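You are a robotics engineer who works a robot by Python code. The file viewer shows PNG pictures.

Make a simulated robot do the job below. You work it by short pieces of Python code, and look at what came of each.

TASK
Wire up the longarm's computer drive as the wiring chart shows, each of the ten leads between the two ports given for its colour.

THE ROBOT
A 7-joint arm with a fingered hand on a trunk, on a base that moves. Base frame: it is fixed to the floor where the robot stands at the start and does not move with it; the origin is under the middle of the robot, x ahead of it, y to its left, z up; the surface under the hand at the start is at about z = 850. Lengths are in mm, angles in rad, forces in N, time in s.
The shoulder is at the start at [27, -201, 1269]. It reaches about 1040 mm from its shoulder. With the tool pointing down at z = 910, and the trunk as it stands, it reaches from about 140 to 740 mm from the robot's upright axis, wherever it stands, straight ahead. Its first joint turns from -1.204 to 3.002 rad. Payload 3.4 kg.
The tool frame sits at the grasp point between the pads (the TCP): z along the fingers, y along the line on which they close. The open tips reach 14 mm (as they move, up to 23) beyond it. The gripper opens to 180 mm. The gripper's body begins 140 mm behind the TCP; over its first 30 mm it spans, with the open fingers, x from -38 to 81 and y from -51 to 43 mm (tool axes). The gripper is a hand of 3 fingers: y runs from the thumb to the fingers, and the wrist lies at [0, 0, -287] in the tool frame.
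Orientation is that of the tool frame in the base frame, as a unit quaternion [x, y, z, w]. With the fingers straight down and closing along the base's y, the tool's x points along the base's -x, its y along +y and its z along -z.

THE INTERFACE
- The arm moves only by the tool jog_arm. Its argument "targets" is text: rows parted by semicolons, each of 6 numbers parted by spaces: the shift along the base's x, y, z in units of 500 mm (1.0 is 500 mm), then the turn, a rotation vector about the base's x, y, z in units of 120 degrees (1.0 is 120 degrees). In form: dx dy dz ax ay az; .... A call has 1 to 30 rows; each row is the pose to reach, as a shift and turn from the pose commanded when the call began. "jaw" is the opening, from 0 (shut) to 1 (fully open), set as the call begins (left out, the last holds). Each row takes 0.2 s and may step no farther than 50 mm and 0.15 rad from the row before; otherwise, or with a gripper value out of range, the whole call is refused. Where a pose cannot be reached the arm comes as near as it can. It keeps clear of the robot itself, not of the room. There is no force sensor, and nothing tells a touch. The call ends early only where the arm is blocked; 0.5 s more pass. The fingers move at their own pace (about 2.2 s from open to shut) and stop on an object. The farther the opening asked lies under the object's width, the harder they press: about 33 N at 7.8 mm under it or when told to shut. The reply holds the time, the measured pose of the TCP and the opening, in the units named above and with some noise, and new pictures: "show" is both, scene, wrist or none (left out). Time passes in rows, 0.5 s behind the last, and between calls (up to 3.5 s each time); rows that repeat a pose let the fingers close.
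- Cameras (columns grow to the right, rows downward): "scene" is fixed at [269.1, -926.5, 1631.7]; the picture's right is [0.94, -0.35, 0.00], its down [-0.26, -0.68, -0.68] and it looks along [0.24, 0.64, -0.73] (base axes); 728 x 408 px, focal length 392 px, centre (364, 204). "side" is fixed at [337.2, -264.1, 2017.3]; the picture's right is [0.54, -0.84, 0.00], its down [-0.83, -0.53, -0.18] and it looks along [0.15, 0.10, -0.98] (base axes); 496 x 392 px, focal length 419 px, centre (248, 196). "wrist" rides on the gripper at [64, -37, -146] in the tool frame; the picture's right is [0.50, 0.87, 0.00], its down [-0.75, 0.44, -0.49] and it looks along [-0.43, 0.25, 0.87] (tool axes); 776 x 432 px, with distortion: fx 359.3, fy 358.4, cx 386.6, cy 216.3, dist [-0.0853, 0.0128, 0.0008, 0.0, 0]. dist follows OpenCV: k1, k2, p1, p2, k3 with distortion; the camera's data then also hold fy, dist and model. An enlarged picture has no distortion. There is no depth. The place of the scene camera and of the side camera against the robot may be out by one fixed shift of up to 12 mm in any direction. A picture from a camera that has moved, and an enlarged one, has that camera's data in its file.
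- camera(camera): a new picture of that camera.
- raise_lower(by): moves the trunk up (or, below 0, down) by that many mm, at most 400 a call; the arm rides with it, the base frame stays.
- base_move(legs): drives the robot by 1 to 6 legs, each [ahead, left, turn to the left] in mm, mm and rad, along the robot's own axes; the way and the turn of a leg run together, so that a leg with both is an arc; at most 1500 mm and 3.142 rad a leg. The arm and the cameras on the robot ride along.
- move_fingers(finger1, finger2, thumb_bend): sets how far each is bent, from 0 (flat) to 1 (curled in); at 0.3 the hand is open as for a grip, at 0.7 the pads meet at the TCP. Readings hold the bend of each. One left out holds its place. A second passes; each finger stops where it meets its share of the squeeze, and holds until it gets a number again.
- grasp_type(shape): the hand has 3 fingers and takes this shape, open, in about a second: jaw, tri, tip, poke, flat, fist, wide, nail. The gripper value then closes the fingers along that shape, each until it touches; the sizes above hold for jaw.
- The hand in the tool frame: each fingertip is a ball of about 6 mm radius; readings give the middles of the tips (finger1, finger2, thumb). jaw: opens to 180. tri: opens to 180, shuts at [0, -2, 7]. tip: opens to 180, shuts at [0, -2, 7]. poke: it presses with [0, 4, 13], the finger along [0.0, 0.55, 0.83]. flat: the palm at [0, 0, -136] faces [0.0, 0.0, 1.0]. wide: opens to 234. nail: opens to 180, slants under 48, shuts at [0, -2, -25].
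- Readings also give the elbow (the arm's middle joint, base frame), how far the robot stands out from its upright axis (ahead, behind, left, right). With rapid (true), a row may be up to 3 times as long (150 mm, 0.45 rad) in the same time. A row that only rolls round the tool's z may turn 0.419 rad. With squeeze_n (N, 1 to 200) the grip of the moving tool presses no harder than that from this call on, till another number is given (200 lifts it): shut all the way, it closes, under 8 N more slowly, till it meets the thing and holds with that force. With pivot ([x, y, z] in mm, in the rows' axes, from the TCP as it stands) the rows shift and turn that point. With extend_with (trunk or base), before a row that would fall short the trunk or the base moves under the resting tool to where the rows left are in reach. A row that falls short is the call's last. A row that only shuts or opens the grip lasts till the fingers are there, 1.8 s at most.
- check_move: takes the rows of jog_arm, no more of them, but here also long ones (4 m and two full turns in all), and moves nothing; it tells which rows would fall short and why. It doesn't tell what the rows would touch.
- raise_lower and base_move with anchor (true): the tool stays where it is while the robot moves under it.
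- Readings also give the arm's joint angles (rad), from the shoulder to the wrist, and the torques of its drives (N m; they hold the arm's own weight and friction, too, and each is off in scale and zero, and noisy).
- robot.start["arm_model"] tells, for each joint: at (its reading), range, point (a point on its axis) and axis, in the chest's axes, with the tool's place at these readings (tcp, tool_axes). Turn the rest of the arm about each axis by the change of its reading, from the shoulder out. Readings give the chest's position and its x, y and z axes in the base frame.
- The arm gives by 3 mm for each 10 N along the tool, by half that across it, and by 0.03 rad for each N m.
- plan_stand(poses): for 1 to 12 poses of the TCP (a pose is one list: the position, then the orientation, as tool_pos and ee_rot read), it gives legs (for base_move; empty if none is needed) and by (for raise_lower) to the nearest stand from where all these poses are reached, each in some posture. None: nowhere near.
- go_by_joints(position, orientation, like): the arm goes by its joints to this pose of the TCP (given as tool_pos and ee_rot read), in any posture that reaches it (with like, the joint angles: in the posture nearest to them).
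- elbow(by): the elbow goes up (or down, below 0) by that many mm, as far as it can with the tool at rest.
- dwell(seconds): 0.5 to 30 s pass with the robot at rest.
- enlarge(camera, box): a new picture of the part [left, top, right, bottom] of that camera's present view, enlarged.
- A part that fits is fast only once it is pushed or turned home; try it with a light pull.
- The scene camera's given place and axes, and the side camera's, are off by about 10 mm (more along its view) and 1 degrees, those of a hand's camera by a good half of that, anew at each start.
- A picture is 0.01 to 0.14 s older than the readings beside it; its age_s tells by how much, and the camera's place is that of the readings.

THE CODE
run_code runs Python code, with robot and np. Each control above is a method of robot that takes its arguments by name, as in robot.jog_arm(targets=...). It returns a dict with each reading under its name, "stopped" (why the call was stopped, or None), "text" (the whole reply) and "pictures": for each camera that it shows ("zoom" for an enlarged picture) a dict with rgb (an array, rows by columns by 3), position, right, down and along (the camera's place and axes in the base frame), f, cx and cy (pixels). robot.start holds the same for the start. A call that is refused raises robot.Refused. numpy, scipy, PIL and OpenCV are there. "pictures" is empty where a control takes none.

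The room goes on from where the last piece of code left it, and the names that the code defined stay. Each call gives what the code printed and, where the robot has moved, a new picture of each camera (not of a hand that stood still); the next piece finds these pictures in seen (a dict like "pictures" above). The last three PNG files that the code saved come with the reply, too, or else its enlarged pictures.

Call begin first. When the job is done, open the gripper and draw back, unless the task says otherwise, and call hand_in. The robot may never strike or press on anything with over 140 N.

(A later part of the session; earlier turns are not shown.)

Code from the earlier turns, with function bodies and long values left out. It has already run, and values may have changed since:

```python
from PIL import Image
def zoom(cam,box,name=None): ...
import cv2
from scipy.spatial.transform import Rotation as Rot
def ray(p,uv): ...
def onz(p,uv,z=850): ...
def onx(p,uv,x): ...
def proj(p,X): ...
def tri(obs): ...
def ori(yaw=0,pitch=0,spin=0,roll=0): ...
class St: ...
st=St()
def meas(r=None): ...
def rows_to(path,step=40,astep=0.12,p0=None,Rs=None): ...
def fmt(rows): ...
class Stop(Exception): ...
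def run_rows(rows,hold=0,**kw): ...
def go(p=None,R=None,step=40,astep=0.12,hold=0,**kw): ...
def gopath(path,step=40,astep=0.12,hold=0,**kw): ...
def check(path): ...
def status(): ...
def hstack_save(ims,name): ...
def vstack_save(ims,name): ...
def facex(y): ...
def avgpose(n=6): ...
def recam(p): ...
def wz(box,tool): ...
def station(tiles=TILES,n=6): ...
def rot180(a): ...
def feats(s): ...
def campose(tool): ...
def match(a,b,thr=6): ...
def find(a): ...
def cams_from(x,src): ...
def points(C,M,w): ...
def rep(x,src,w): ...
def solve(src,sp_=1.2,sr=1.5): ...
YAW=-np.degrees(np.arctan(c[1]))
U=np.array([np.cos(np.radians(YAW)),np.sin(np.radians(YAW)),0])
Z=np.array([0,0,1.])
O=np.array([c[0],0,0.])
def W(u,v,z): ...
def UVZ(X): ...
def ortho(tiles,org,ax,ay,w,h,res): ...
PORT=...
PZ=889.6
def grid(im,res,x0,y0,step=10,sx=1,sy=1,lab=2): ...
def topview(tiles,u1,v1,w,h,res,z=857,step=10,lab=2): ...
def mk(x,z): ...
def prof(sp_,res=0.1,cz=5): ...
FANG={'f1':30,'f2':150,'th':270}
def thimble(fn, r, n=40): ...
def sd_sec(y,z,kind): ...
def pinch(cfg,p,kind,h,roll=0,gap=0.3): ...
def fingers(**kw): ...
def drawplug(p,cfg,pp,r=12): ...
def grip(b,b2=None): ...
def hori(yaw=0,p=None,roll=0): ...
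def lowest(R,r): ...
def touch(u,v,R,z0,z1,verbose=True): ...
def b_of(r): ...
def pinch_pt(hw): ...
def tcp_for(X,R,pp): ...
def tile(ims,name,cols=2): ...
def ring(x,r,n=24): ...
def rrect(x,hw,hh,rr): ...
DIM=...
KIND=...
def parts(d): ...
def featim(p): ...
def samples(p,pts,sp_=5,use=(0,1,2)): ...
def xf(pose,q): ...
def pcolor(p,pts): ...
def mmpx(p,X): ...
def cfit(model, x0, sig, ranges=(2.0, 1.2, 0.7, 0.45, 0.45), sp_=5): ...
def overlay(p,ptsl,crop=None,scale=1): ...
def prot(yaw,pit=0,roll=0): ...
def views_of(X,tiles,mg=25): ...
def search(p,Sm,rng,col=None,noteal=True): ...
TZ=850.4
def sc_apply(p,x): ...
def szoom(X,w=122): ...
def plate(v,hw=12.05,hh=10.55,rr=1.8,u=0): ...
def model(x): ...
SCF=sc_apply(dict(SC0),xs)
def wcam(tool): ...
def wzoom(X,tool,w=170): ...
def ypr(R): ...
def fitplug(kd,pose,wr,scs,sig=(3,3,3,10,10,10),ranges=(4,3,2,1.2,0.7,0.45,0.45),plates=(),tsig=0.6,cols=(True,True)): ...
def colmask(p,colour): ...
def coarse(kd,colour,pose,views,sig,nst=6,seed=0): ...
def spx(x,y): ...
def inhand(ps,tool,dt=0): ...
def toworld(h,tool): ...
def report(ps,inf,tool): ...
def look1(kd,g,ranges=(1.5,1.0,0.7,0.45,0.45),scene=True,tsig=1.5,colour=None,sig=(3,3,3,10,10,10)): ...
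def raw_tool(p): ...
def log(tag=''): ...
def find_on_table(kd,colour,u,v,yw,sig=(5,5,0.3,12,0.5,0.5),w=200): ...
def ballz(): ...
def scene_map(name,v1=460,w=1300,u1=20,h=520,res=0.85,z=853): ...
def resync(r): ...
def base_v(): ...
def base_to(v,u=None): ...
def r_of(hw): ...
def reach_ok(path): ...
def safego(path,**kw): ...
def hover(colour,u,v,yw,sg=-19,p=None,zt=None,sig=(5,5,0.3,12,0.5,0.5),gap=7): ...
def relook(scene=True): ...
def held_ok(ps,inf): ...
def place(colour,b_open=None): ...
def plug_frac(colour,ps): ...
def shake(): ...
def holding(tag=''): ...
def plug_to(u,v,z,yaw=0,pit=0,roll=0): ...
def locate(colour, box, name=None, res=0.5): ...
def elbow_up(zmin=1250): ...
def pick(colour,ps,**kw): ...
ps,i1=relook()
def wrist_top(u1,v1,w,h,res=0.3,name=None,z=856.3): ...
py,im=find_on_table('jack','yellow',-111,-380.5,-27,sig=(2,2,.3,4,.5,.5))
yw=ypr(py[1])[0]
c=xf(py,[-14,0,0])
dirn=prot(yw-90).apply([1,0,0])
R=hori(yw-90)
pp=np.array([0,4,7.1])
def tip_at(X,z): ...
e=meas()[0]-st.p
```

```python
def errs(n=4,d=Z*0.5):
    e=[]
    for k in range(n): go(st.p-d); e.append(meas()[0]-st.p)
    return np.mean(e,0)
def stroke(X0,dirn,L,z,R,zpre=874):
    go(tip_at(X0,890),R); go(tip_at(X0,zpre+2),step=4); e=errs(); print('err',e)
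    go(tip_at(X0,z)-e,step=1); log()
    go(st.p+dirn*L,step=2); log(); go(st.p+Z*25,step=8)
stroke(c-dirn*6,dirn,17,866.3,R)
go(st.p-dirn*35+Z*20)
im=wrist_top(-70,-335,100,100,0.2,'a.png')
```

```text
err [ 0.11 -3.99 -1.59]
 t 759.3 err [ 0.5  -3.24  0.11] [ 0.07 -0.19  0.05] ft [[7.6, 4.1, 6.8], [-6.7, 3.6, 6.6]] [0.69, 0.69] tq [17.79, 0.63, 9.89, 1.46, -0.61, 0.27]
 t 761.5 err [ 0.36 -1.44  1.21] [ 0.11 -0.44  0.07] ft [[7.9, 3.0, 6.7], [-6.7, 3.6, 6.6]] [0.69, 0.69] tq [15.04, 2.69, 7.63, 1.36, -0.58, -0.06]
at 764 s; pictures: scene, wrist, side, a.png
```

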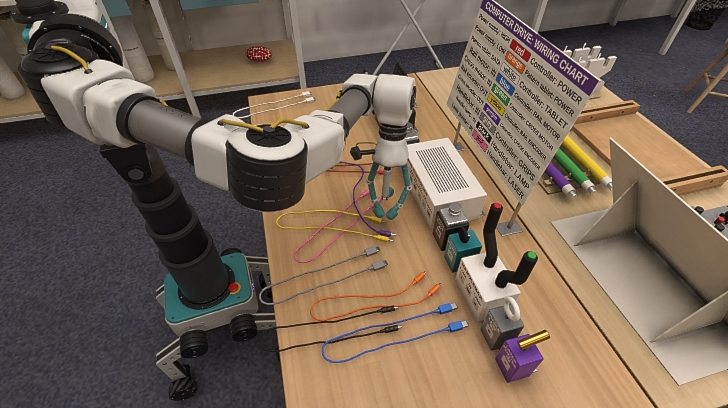

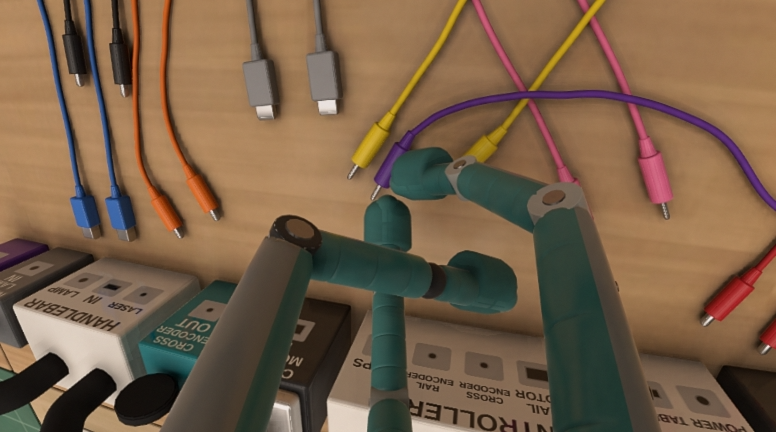

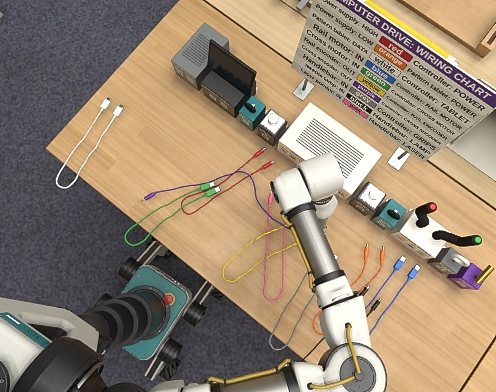

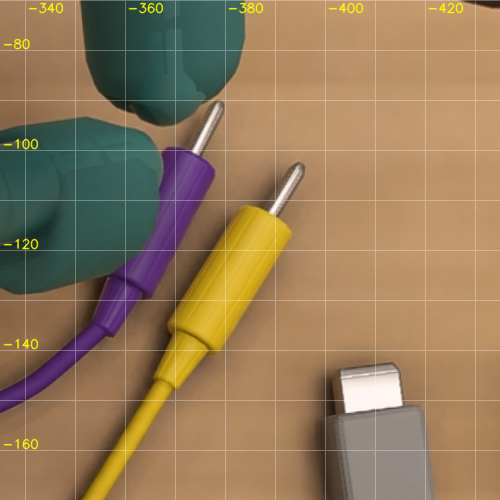

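```python
py,im=find_on_table('jack','yellow',-113.5,-388.5,-33,sig=(2,2,.3,4,.5,.5))
c=xf(py,[-14,0,0]); yw=ypr(py[1])[0]; dirn=prot(yw-90).apply([1,0,0]); R=hori(yw-90)
stroke(c-dirn*10,dirn,11,863.5,R)
go(st.p+Z*25)
ps,im=hover('purple',-101,-372,-25,sig=(3,3,.3,8,.5,.5),gap=3)
im=wrist_top(-70,-335,100,100,0.2,'a.png')
```

```text
yellow at [-114.29 -388.11  855.71] [-31.98  -0.66   0.  ] inl 0.78 score 428
err [-1.04 -3.4  -2.07]
 t 770.4 err [-0.45 -3.39 -0.66] [ 0.18 -0.05  0.25] ft [[6.6, 3.6, 7.4], [-8.0, 4.1, 7.5]] [0.69, 0.69] tq [19.06, 0.26, 10.02, 1.68, -0.77, 0.28]
 t 772.3 err [-0.3  -1.66 -2.66] [ 0.18 -0.05  0.25] ft [[7.6, 4.6, 7.4], [-8.0, 4.1, 7.5]] [0.69, 0.69] tq [19.84, 2.23, 10.72, 1.04, -0.82, -0.22]
purple at [-101.49 -369.31  855.58] [-29.05   0.16   0.  ] inl 0.65 score 283
at 780 s; pictures: scene, wrist, side, a.png
```

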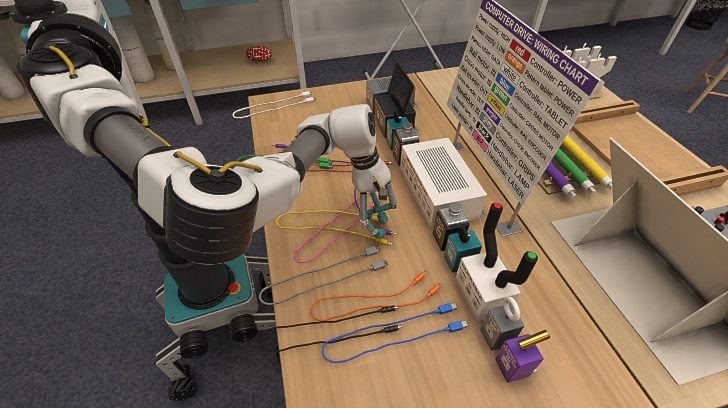

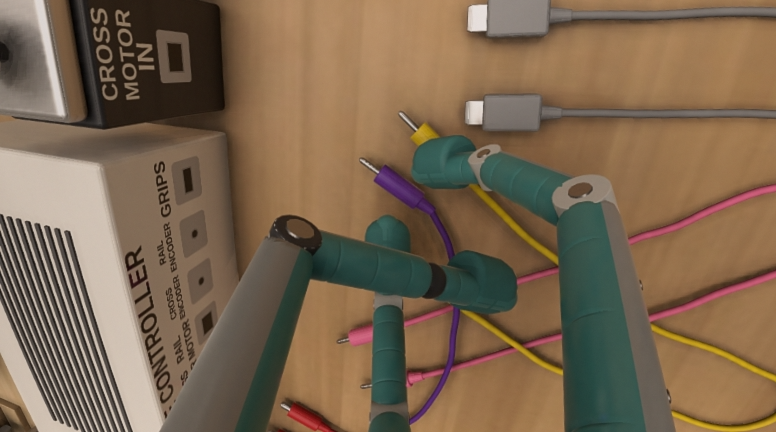

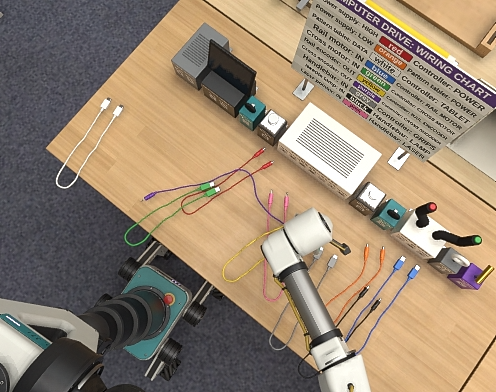

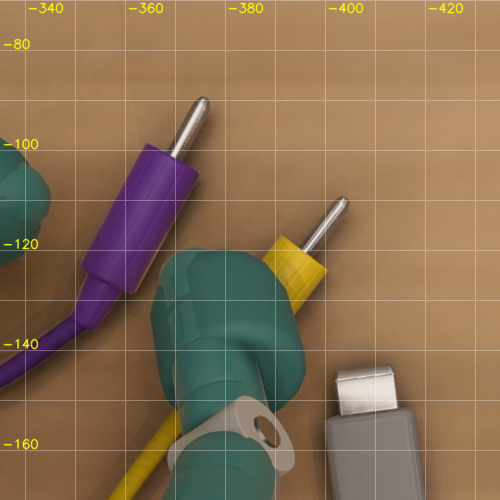

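```python
import warnings; warnings.filterwarnings('ignore')
def handmask(p,tool,dil_mm):
    m=np.zeros(p['rgb'].shape[:2],np.uint8);P,R=tool
    for fn,f in zip(('f1','f2'),st.last['fingertips'][:2]):
        rh=np.array([np.cos(np.radians(FANG[fn])),np.sin(np.radians(FANG[fn])),0]);f=np.array(f);r=f@rh;T=thimble(fn,r,12)[0][::3]+(f-rh*r-[0,0,7.2])
        dip=f+rh*28+[0,0,-27];pip=dip+rh*11+[0,0,-46];sph=np.vstack([np.eye(3),-np.eye(3)])*8
        for Q in (T,np.vstack([f+sph*.6,dip+sph]),np.vstack([dip+sph,pip+sph])):
            cv2.fillConvexPoly(m,cv2.convexHull(np.clip(proj(p,P+R.apply(Q)),-3000,3000).astype(np.int32)),1)
    k=int(dil_mm/mmpx(p,P))*2+1
    return cv2.dilate(m,cv2.getStructuringElement(cv2.MORPH_ELLIPSE,(k,k)))
def fitport(port,g=None,sig=(1.5,1.5,1.5,3,3,3),ranges=(1.8,1.2,0.8,0.5,0.45),verbose=True,tsig=1.2):
    kd=KIND[st.colour];d=DIM[kd];tool=meas();g=g or toworld(st.H,tool);v0=PORT[port];C=W(0,v0,PZ)
    pts0=[xf(g,q) for q in parts(d)];wc=wcam(tool);uv=proj(wc,np.vstack(pts0+[plate(v0)]));lo,hi=uv.min(0)-12,uv.max(0)+12
    w=max(hi[0]-lo[0],(hi[1]-lo[1])*776/432,170);c=(lo+hi)/2;a=432/776
    wv=recam(wz([c[0]-w/2,c[1]-w*a/2,c[0]+w/2,c[1]+w*a/2],tool));sv=szoom((g[0]+C)/2)
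    pl=[]
    for t in (wv,sv):
        featim(t);hm=handmask(t,tool,2.5);t['teal']=t['teal']*hm
        occ=handmask(t,tool,1.0)
        for q in pts0:
            u=proj(t,q);cv2.fillConvexPoly(occ,cv2.convexHull(u.astype(np.int32)),1)
        for k,vv in PORT.items():
            if k in DONE and k!=port:
                for q in parts(DIM[KIND[DONE[k]]])[::2]: cv2.fillConvexPoly(occ,cv2.convexHull(proj(t,xf((W(0,vv,PZ),prot(0)),q)).astype(np.int32)),1)
        kk=int(1.0/mmpx(t,C))*2+1;t2=dict(t);t2['teal']=cv2.dilate(occ,np.ones((kk,kk),np.uint8)).astype(np.float32)
        for k,vv in PORT.items():
            u=proj(t,plate(vv))
            if abs(vv-v0)<75 and ((u>5).all(1)&(u[:,0]<t['rgb'].shape[1]-5)&(u[:,1]<t['rgb'].shape[0]-5)).mean()>0.45: pl.append((t,t2,plate(vv)))
    P0=parts(d);piv=np.array([-8,0,0.]);c0=xf(g,piv);w0=wv['position'].copy();s0=sv['position'].copy()
    def getp(x):
        R=g[1]*Rot.from_euler('ZYX',[x[3],-x[4],x[5]],degrees=True); return (c0+x[:3]+x[6:9]-R.apply(piv),R)
    def setc(x):
        wv['position']=w0+x[6:9];sv['position']=s0+x[9]*sv['right']+x[10]*sv['down']
        for t,t2,q in pl: t2['position']=t['position']
    def m1(y):
        setc(np.r_[np.zeros(6),y]);return [(t2,[q],(0,),True) for t,t2,q in pl]
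    def model(x):
        setc(x);pts=[xf(getp(x),q) for q in P0]
        return [(wv,pts,(0,1,2),True),(sv,pts,(0,1,2),True)]+[(t2,[q],(0,),True) for t,t2,q in pl]
    sg=list(sig)+[tsig]*3+[0.4,0.4]
    if d['t']=='c': sg[5]=0.01
    y,_=cfit(m1,np.zeros(5),sg[6:],(2.5,1.5,0.8))
    x,inf=cfit(model,np.r_[np.zeros(6),y],sg,ranges);model(x);ps=getp(x);inf['dt']=x[6:9];inf['pts']=[xf(ps,q) for q in P0]
    tip=UVZ(xf(ps,[d['ml'],0,0]))-[0,v0,PZ];root=UVZ(ps[0])-[0,v0,PZ];inf['tip']=tip;inf['root']=root
    b=[ps[1].inv().apply(tool[0]+inf['dt']+tool[1].apply(f)-ps[0]) for f in st.last['fingertips'][:2]]
    if verbose: print('tip',tip,'root',root,'ypr',ypr(ps[1]).round(1),'inl %.2f'%inf['inl'],'dt',UVZ(inf['dt']+O).round(1),x[9:].round(1),'balls',b[0].round(1),b[1].round(1))
    ims=[]
    for t,sc,cr in ((wv,1,(620,400)),(sv,3,(380,400))):
        ims.append(overlay(t,inf['pts']+[plate(v0)],cr,sc))
    st.H=inhand(ps,tool,inf['dt']);st.wv,st.sv=wv,sv
    return ps,inf,np.hstack(ims)
DONE={}
ps,ims=pick('purple',ps); holding()
v0=PORT['c_crossenc']
go(*plug_to(-80,-340,893),step=10,astep=0.05); holding(); go(*plug_to(-45,v0,PZ),step=10); holding()
go(*plug_to(-14-12,v0,PZ),step=5)
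ps,inf,i1=fitport('c_crossenc'); log()
tile([ims[1],i1],'a.png',1)
```

```text
purple at [-101.91 -368.16  855.52] [-28.68   0.04  -0.  ] inl 0.73 score 284
plug [ -95.44 -365.79  880.93] ypr [-20.04  -2.4   -0.03] inl 0.69 dt [-0.11  0.22  0.54] balls [-21.5  -8.9   6.6] [-20.7   7.7   7.6]
ez -1.9 closed [[8.6, 1.4, 7.1], [-8.2, 1.2, 7.3]] [[8.2, 1.4, 6.8], [-8.2, 1.7, 7.1]] lifted [[8.6, 3.2, 8.8], [-7.9, 4.6, 7.5]] colour frac 0.91
GRIP?  0.0 [[-11.6, 2.1, -0.6], [4.2, -12.8, -1.2]]
Traceback (most recent call last):
  File "code61", line 56, in <module>
    go(*plug_to(-80,-340,893),step=10,astep=0.05); holding(); go(*plug_to(-45,v0,PZ),step=10); holding()
                                                                                               ~~~~~~~^^
  File "code52", line 4, in holding
    if fr<0.7 or gap<12: print('GRIP?',tag,fr,f[:2]); raise Stop('grip')
                                                      ^^^^^^^^^^^^^^^^^^
Stop: grip
at 797 s; pictures: scene, wrist, side, 1244_zoom.png, 1246_zoom.png, 1248_zoom.png
```

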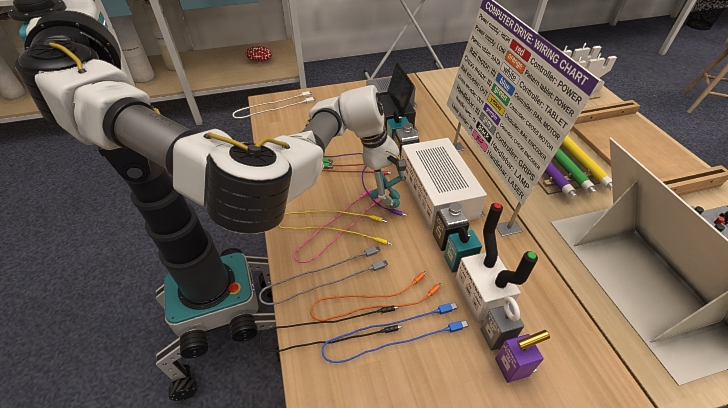

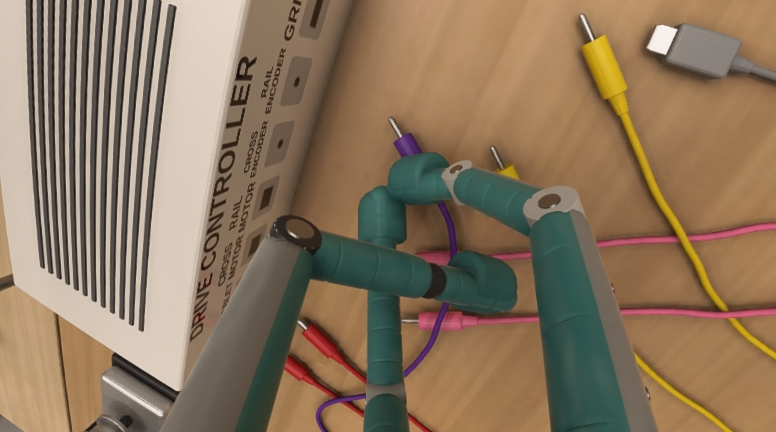

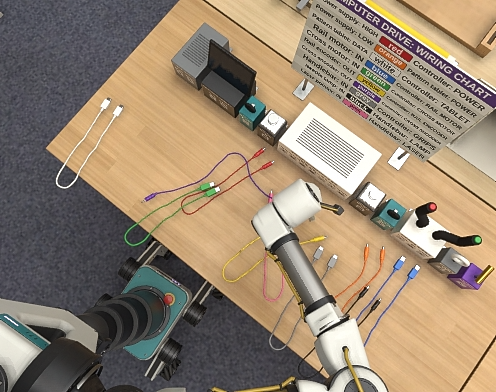

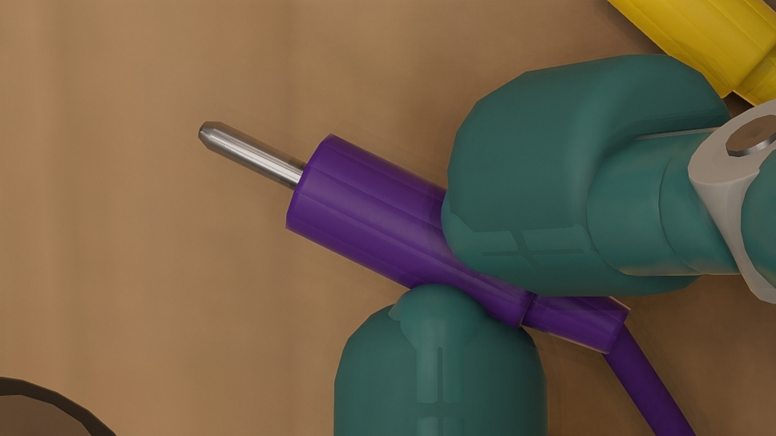

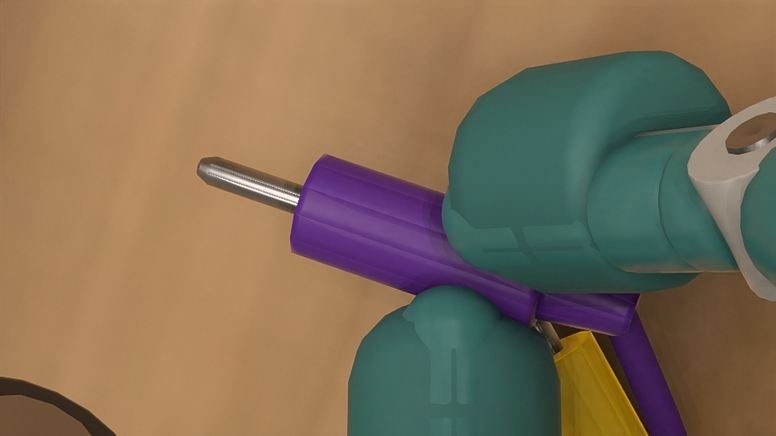

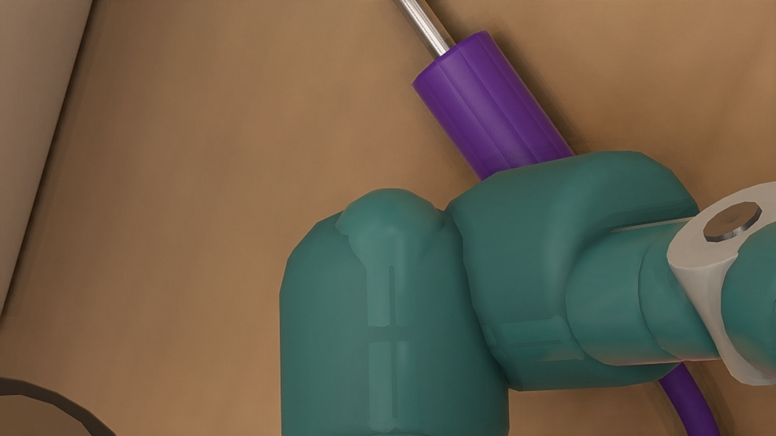

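```python
go(st.p+Z*30-U*40); grip(0.5); fingers(thumb_bend=0.55); st.last=robot.dwell(seconds=1)
safego([(W(-110,-300,935),ori(YAW-20,15,-120))]); status()
im=wrist_top(-20,-250,130,130,0.22,'a.png')
for tb in (0.66,0.68,0.70):
    r=fingers(thumb_bend=tb,finger2=tb,finger1=0.62); st.last=robot.dwell(seconds=0.7); print(tb,st.last['fingertips'])
```

```text
pos [ 543.7 -289.8  932.8] err [-1.67 -2.21 -2.2 ] rot err(deg) [ 0.11  0.01 -0.12] w 64.3 q [1.553, 1.044, -1.848, 2.149, 1.117, -1.337, -2.026] elbow [236.4, -525.3, 1287.2]
0.66 [[21.8, 12.5, 8.5], [-14.2, 7.4, 7.2], [-0.6, -14.9, 7.6]]
0.68 [[21.8, 12.5, 8.5], [-10.1, 5.2, 6.7], [-0.3, -11.1, 7.1]]
0.7 [[21.8, 12.5, 8.5], [-5.9, 3.3, 6.6], [-0.1, -7.2, 8.0]]
at 812 s; pictures: scene, wrist, side, a.png
```

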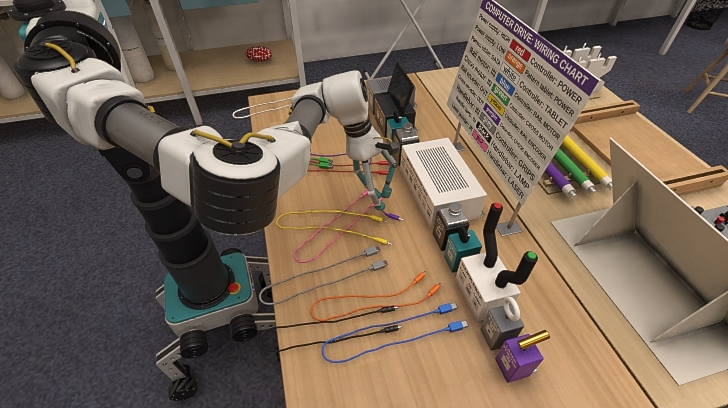

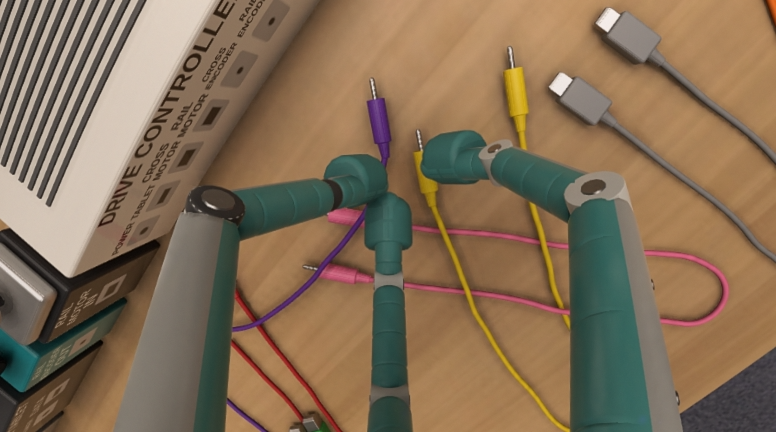

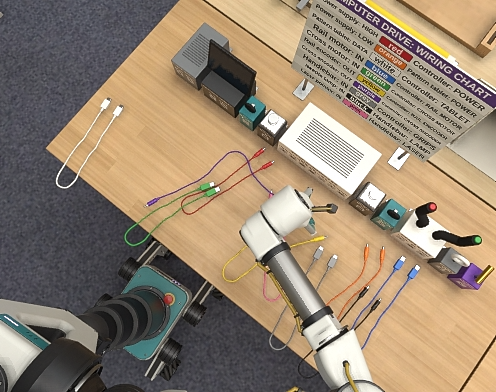

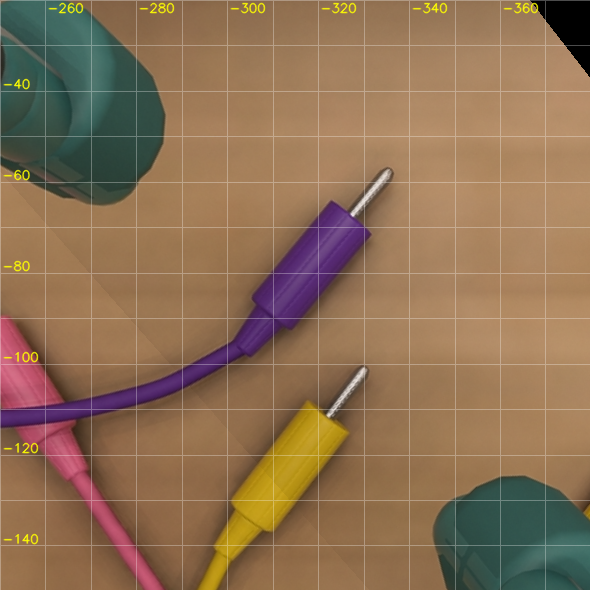

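```python
def gori(yaw=0,p=15,roll=0): return ori(YAW+yaw,p,-120,roll)
FW=np.array([0.5,-0.866,0]); LF=np.array([-0.866,-0.5,0])
def report(ps,inf,tool):
    b=[ps[1].inv().apply(tool[0]+inf['dt']+tool[1].apply(f)-ps[0]).round(1) for f in st.last['fingertips']]
    print('plug',UVZ(ps[0]).round(1),'ypr',ypr(ps[1]).round(1),'inl %.2f'%inf['inl'],'dt',UVZ(inf['dt']+O).round(1),'lone',b[0],'rear',b[1],'front',b[2])
def hf(): return [np.round([np.dot(f,FW),np.dot(f,LF),f[2]],1).tolist() for f in st.last['fingertips']]
def pick3(colour,ps,sg=-18,p=15,rp=9.0,bz=861.0,lone=6.5,rpc=4.5,lift=20,sqn=200):
    kd=KIND[colour];d=DIM[kd];yw=ypr(ps[1])[0];R=gori(yw,p);side=d['hw']+5.9
    c=rp*0.5-side;pp=LF*c+[0,0,7.1]
    X=xf(ps,[sg,0,0]);X[2]=bz
    fingers(finger1=b_of(-c+side+6),finger2=b_of(rp+6),thumb_bend=b_of(rp+6))
    safego([(tcp_for(X+Z*22,R,pp),R)],step=15,squeeze_n=sqn); go(tcp_for(X+Z*12,R,pp),step=5)
    ps,im0=find_on_table(kd,colour,*UVZ(ps[0])[:2],yw,(1.5,1.5,.3,4,.5,.5)); P,Rm=meas()
    X=xf(ps,[sg,0,0]);X[2]=bz; yw=ypr(ps[1])[0]; R=gori(yw,p)
    tgt=tcp_for(X,R,pp)-(P-st.p)*[1,1,0]; ez=[]
    go(tgt+Z*11,R,step=5); fingers(finger1=b_of(-c+side+1),finger2=b_of(rp-0.6),thumb_bend=b_of(rp-0.6))
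    for h in (10,9.2,8.4,7.6,6.8,6,5.2):
        go(tgt+Z*h); ez.append((meas()[0]-st.p)[2])
    e=np.mean(ez[1:]); go(tgt-Z*e,step=1); f_=hf()
    st.dbg=[zoom('wrist',[300,115,490,221])]
    fingers(finger1=b_of(-c+side-2-lone),finger2=b_of(rpc),thumb_bend=b_of(rpc)); f0=hf(); st.last=robot.dwell(seconds=1.5); f1=hf()
    st.dbg.append(zoom('wrist',[300,115,490,221]))
    go(st.p+Z*6,step=3); go(st.p+Z*(lift-6),step=10); ft=np.array(st.last['fingertips'])
    g=(meas()[0]+meas()[1].apply((ft[0]+(ft[1]+ft[2])/2)/2)-Z*5.5+prot(yw).apply([-sg,0,0]),prot(yw))
    ps,inf,im=look1(kd,g,colour=colour,tsig=1.0); fr=plug_frac(colour,ps); print('ez %.1f'%e,'pre',f_,'\n closed',f0,f1,'\n lifted',hf(),'colour frac %.2f'%fr)
    st.H=inhand(ps,meas(),inf['dt']); st.colour=colour; st.frac=fr
    return ps,[im0,im]
ps=(W(-67.5,-327,856.3),prot(-39))
ps,ims=pick3('purple',ps)
shake(); ps,i2=relook(); print(hf())
tile(st.dbg+[ims[1],i2],'a.png',2)
```

```text
purple at [ -67.96 -327.69  855.39] [-39.76  -0.13  -0.  ] inl 0.71 score 301
plug [ -60.3 -315.7  880.5] ypr [-37.5   8.9   0. ] inl 0.35 dt [0.1 0.2 0. ] lone [-16.6 -16.1   4. ] rear [-22.7  -2.    1.9] front [-10.1  -1.9   4.6]
ez -2.7 pre [[0.3, -20.9, 8.0], [-7.2, 5.0, 6.7], [7.7, 4.9, 7.6]] 
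 closed [[0.1, -10.3, 7.6], [-6.2, 4.5, 8.0], [6.4, 3.7, 6.5]] [[0.1, -10.3, 7.6], [-6.2, 4.5, 8.0], [6.4, 3.7, 6.5]] 
 lifted [[0.5, -10.8, 6.5], [-6.4, 3.0, 7.9], [6.4, 3.7, 6.5]] colour frac 0.00
plug [ -59.3 -313.1  882.3] ypr [-34.1  14.3  -0.6] inl 0.45 dt [0.1 0.1 0.1] lone [-17.1 -16.9   3.7] rear [-22.6  -2.5   2.1] front [-9.8 -3.   3.6]
[[0.5, -10.8, 6.5], [-6.4, 3.0, 7.9], [6.4, 3.7, 6.5]]
at 832 s; pictures: scene, wrist, side, a.png
```

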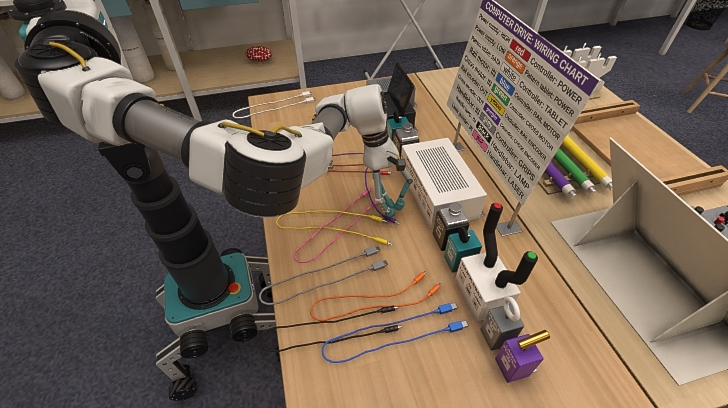

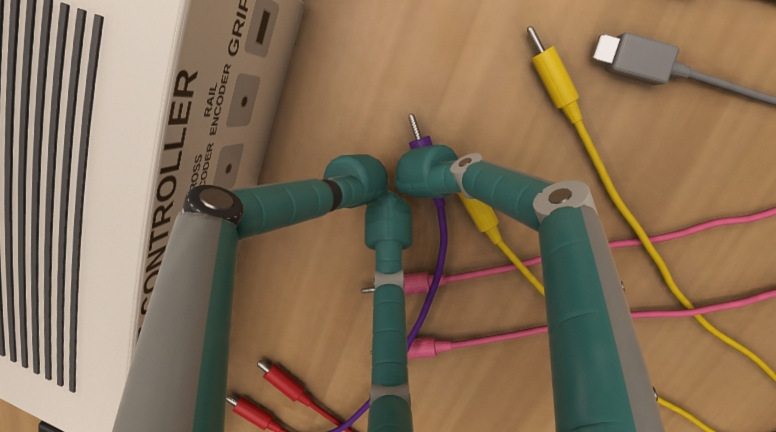

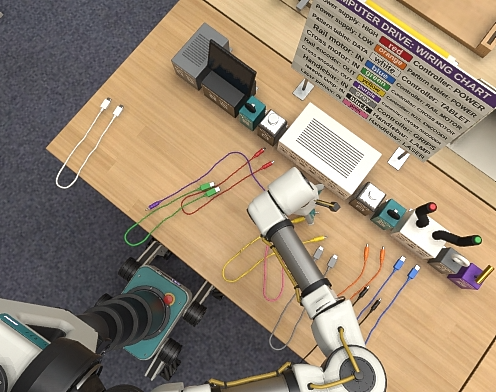

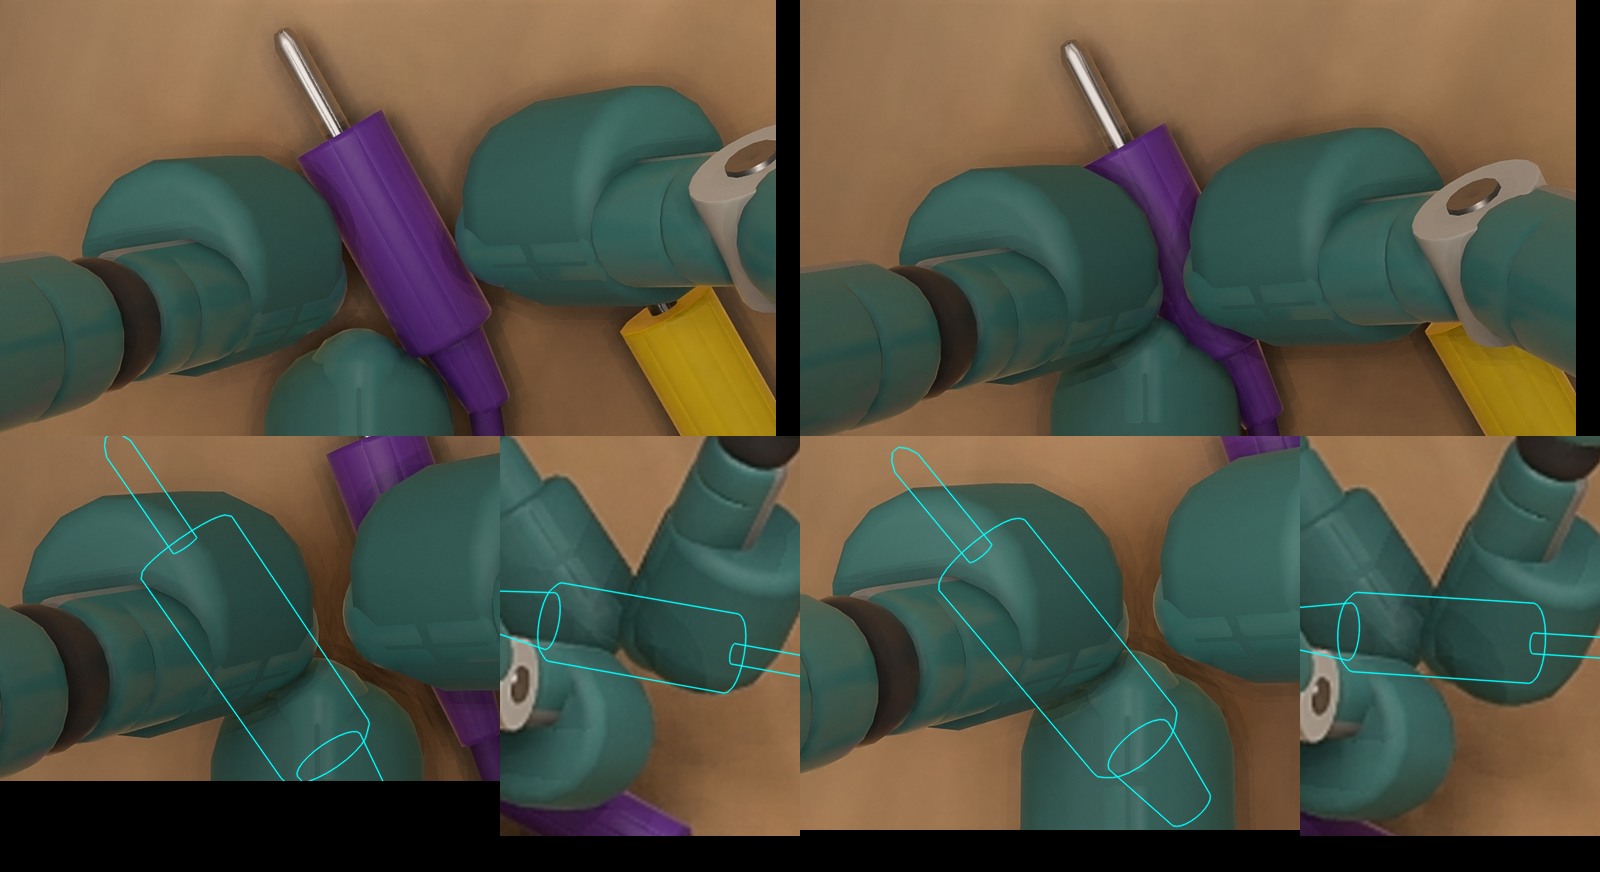

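```python
go(st.p+Z*35); fingers(finger1=0.5,finger2=0.5,thumb_bend=0.5); fingers(thumb_bend=1.0); st.last=robot.dwell(seconds=1)
def report(ps,inf,tool):
    b=[ps[1].inv().apply(tool[0]+inf['dt']+tool[1].apply(f)-ps[0]).round(1) for f in st.last['fingertips'][:2]]; st.balls=b
    print('plug',UVZ(ps[0]).round(1),'ypr',ypr(ps[1]).round(1),'inl %.2f'%inf['inl'],'balls',b[0],b[1])
def relyaw():
    a=st.H[1].apply([1,0,0]); return float(np.degrees(np.arcsin(-a[0])))
ps,im=hover('purple',-66,-326,-38,sig=(5,5,.3,10,.5,.5))
ps,ims=pick('purple',ps,b=0.703,lift=20); holding(); print('rel yaw',relyaw())
v0=PORT['c_crossenc']
go(*plug_to(-60,-320,885,-20),step=10,astep=0.05); holding(); go(*plug_to(-40,v0,PZ),step=10,astep=0.05); holding()
ps,i0=relook(); print('rel yaw',relyaw())
go(*plug_to(-14-12,v0,PZ),step=5)
ps,inf,i1=fitport('c_crossenc'); print('rel yaw',relyaw())
tile([ims[1],i1],'a.png',1)
```

```text
purple at [ -81.34 -335.78  856.07] [-49.67  -0.07   0.01] inl 0.63 score 135
purple at [ -80.37 -334.49  855.68] [-50.09  -0.     0.  ] inl 0.73 score 313
plug [ -93.1 -331.1  879.6] ypr [-31.4  12.4   0.1] inl 0.62 balls [-10.2   3.3  -0. ] [-0.7 15.   1.3]
ez -1.6 closed [[8.3, 10.3, 9.3], [-8.8, 6.3, 6.1]] [[-11.3, 2.1, 1.8], [11.3, 13.9, 3.5]] lifted [[8.1, 8.6, 8.9], [-5.9, 3.1, 6.9]] colour frac 0.00
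GRIP?  0.0 [[8.1, 8.6, 8.9], [-5.9, 3.1, 6.9]]
Traceback (most recent call last):
  File "code64", line 9, in <module>
    ps,ims=pick('purple',ps,b=0.703,lift=20); holding(); print('rel yaw',relyaw())
                                              ~~~~~~~^^
  File "code52", line 4, in holding
    if fr<0.7 or gap<12: print('GRIP?',tag,fr,f[:2]); raise Stop('grip')
                                                      ^^^^^^^^^^^^^^^^^^
Stop: grip
at 856 s; pictures: scene, wrist, side, 1322_zoom.png, 1323_zoom.png, 1324_zoom.png
```

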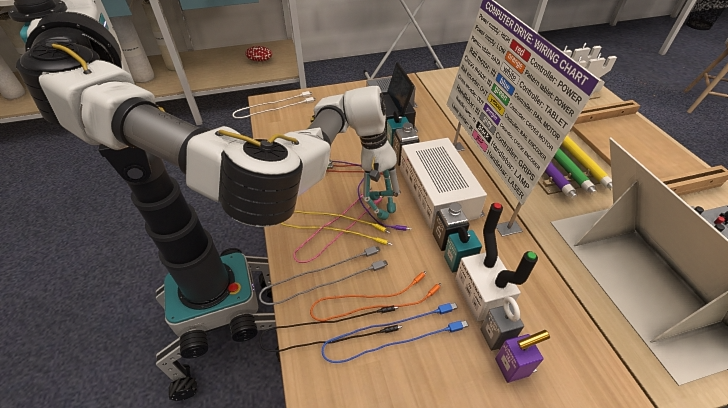

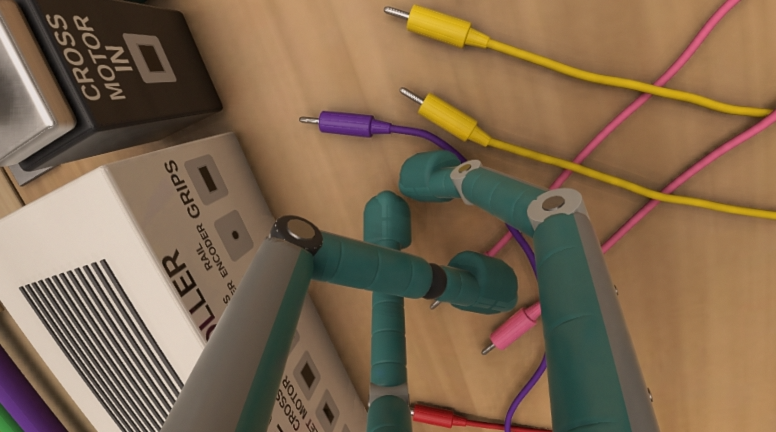

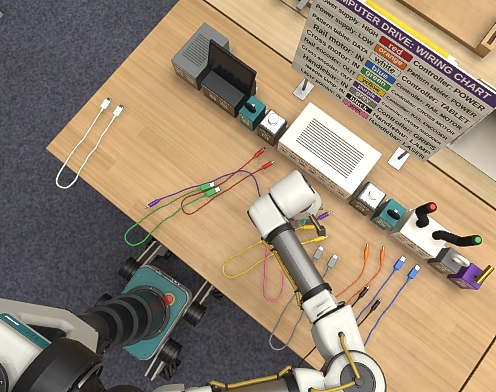

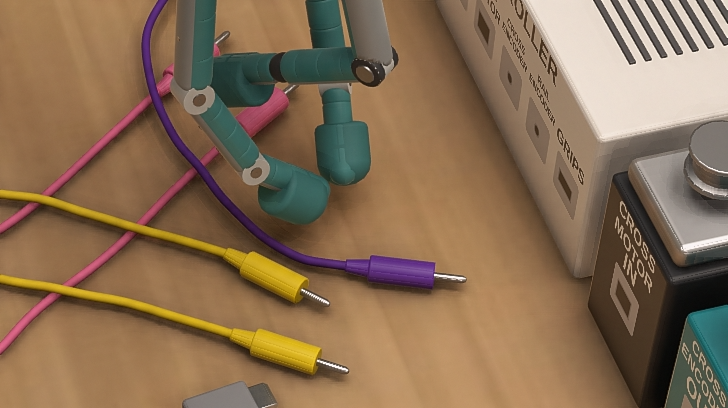

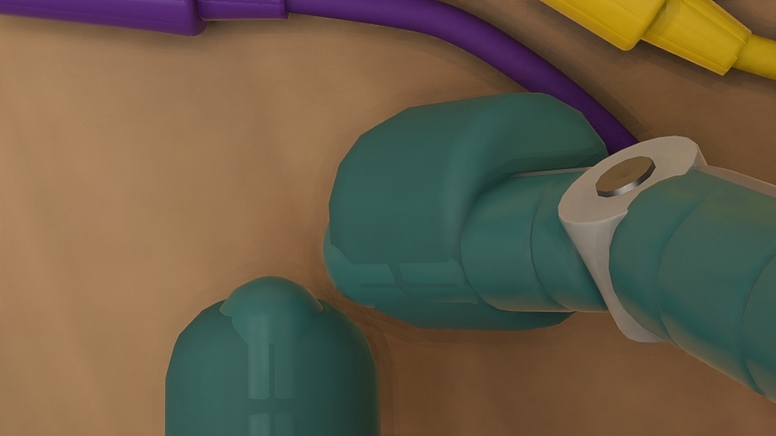

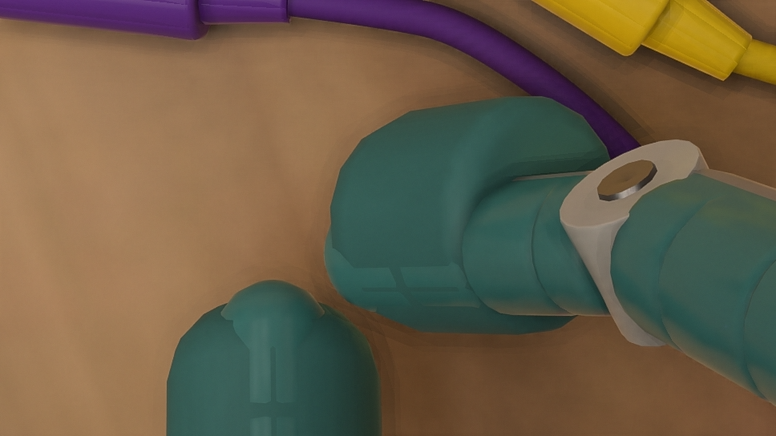

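```python
tile(st.dbg,'a.png',2)
print(st.last['text'])
```

```text
time: 854.1
tool_pos: [563.2, -312.4, 888.1]
ee_rot: [-0.291, 0.948, -0.123, 0.041]
width: 50.6
shape: fingers
bend: [0.67, 0.7, 1.0]
fingertips: [[8.1, 8.6, 8.9], [-5.9, 3.1, 6.9], [0.6, 54.0, -38.3]]
joint angles: [1.461, 0.939, -1.822, 1.969, 1.119, -1.401, -1.045]
joint torques: [20.34, 1.56, 10.55, 1.53, -0.95, -0.2, -0.09]
elbow: [268.1, -502.8, 1263.4]
joints allow a turn about the tool's z of: [4.189, -1.92]
trunk travel left (down, up): [-409.0, 133.0]
robot x, y, heading: [-5.0, -3.0, -0.003]
stands out: [593.0, 259.0, 247.0, 576.0]
chest position: [3.7, -9.9, 1300.3]
chest axes: [[0.9999, -0.0051, -0.0156], [0.0052, 1.0, 0.0047], [0.0156, -0.0048, 0.9999]]
at 856 s; pictures: a.png
```

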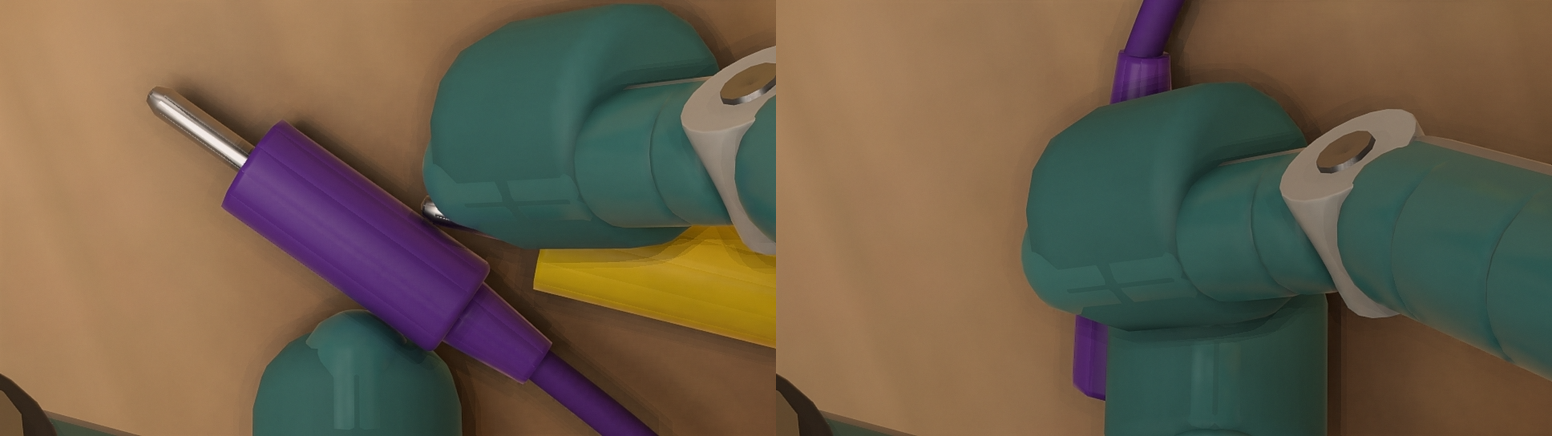

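```python
def woodmask(rgb):
    hsv=cv2.cvtColor(cv2.GaussianBlur(rgb,(0,0),1.2),cv2.COLOR_RGB2HSV).astype(int);h,s,v=hsv[...,0],hsv[...,1],hsv[...,2]
    return (h>=6)&(h<=19)&(s>70)&(s<190), (h>=72)&(h<=98)&(s>50)
def survey_plug(colour,u,v,yw,sig=(8,8,.3,15,.5,.5),p=None):
    # look from 60 mm up with the fingers wide, so both sides of the plug show
    kd=KIND[colour];d=DIM[kd];R=hori(yw,p);X=xf((W(u,v,TZ+6),prot(yw)),[-19,0,0]);tp=tcp_for(X+Z*45,R,pinch_pt(6))-prot(yw).apply([8,14,0])
    zt=max(st.p[2],935)
    if st.p[2]<930 and np.linalg.norm((tp-st.p)[:2])>40: path=[(st.p*[1,1,0]+Z*zt,st.R),(tp*[1,1,0]+Z*zt,R),(tp,R)]
    else: path=[(tp*[1,1,0]+Z*max(st.p[2],tp[2]),R),(tp,R)]
    safego(path); grip(b_of(42))
    ps,im=find_on_table(kd,colour,u,v,yw,sig,w=240); tool=meas(); t=wzoom(xf(ps,[-15,0,0]),tool,260)
    ax,ay=ps[1].apply([1,0,0]),ps[1].apply([0,1,0]); res=0.25
    top=ortho([t],ps[0]+ax*22+ay*42,-ay,-ax,84,84,res); wd,tl=woodmask(top); oth=~wd&~tl&(top.max(2)>0)
    sl=lambda s0,s1,l0,l1:(slice(int((22-s1)/res),int((22-s0)/res)),slice(int((42-l1)/res),int((42-l0)/res)))
    hw=d['hw']+2.5; blk=[float(oth[sl(-28,-11,hw,hw+14)].sum()*res*res),float(oth[sl(-28,-11,-hw-14,-hw)].sum()*res*res)]
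    o=dict(rgb=top,position=None); top=top.copy()
    for q in parts(d): cv2.polylines(top,[cv2.convexHull(np.c_[(42-q[:,1])/res,(22-q[:,0])/res].astype(np.int32))],True,(0,255,255),1)
    print('  blocked area left/right mm2',blk); st.blk=blk
    return ps,top
c=UVZ(onz(SCF,(401,229),856.3)); print(c)
ps,top=survey_plug('purple',c[0]+13,c[1]-5,-22)
tile([top],'a.png',1)
```

```text
[ -72.58 -363.53  856.3 ]
purple at [ -59.54 -364.65  855.78] [-24.28  -0.18  -0.  ] inl 0.73 score 336
  blocked area left/right mm2 [0.0, 0.0]
at 859 s; pictures: scene, wrist, side, a.png
```

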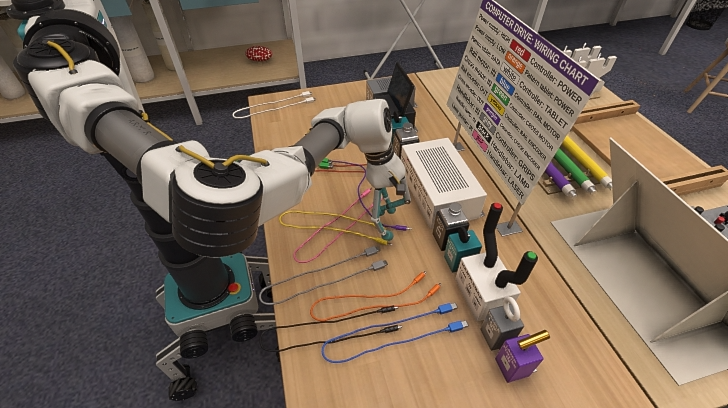

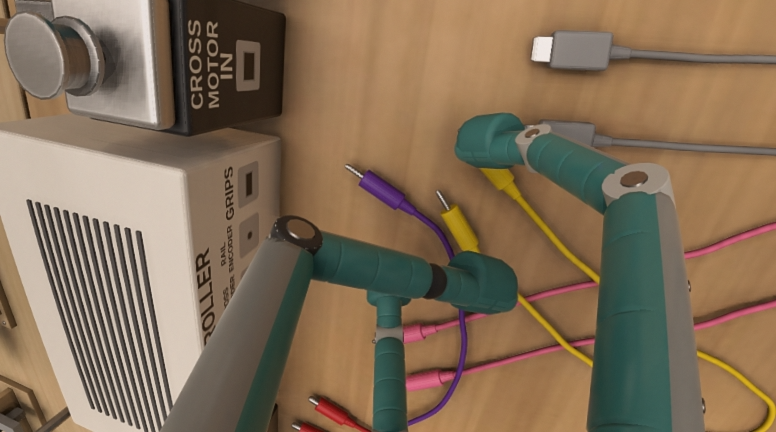

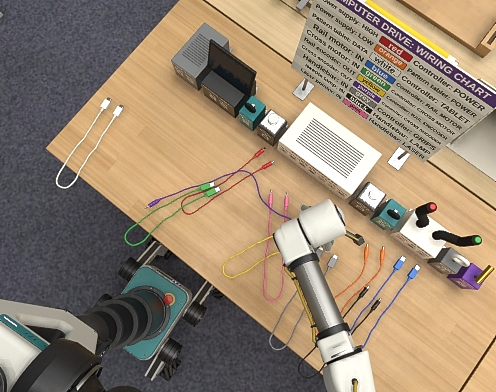

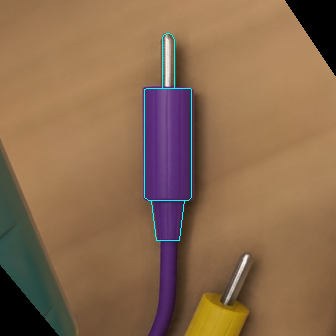

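```python
import inspect
ps,ims=pick('purple',ps,b=0.71,lift=20)
holding(); print(relyaw(), st.H[0], ypr(toworld(st.H,meas())[1]))
tile(ims,'a.png',2)
```

```text
purple at [ -58.65 -364.64  855.41] [-23.83   0.1    0.  ] inl 0.68 score 330
plug [ -55.7 -363.8  871.3] ypr [-22.4  -1.1  -0. ] inl 0.73 balls [-19.7  -8.6   6.2] [-20.8   7.7   6.1]
ez -1.1 closed [[8.3, 1.0, 6.9], [-8.1, 2.0, 8.5]] [[8.2, 2.9, 6.4], [-7.5, 2.8, 6.3]] lifted [[8.0, 3.6, 7.3], [-8.2, 5.0, 7.1]] colour frac 0.92
1.3897217070025807 [ -1.   -13.48  18.65] [-22.45  -1.14  -0.01]
at 872 s; pictures: scene, wrist, side, a.png
```

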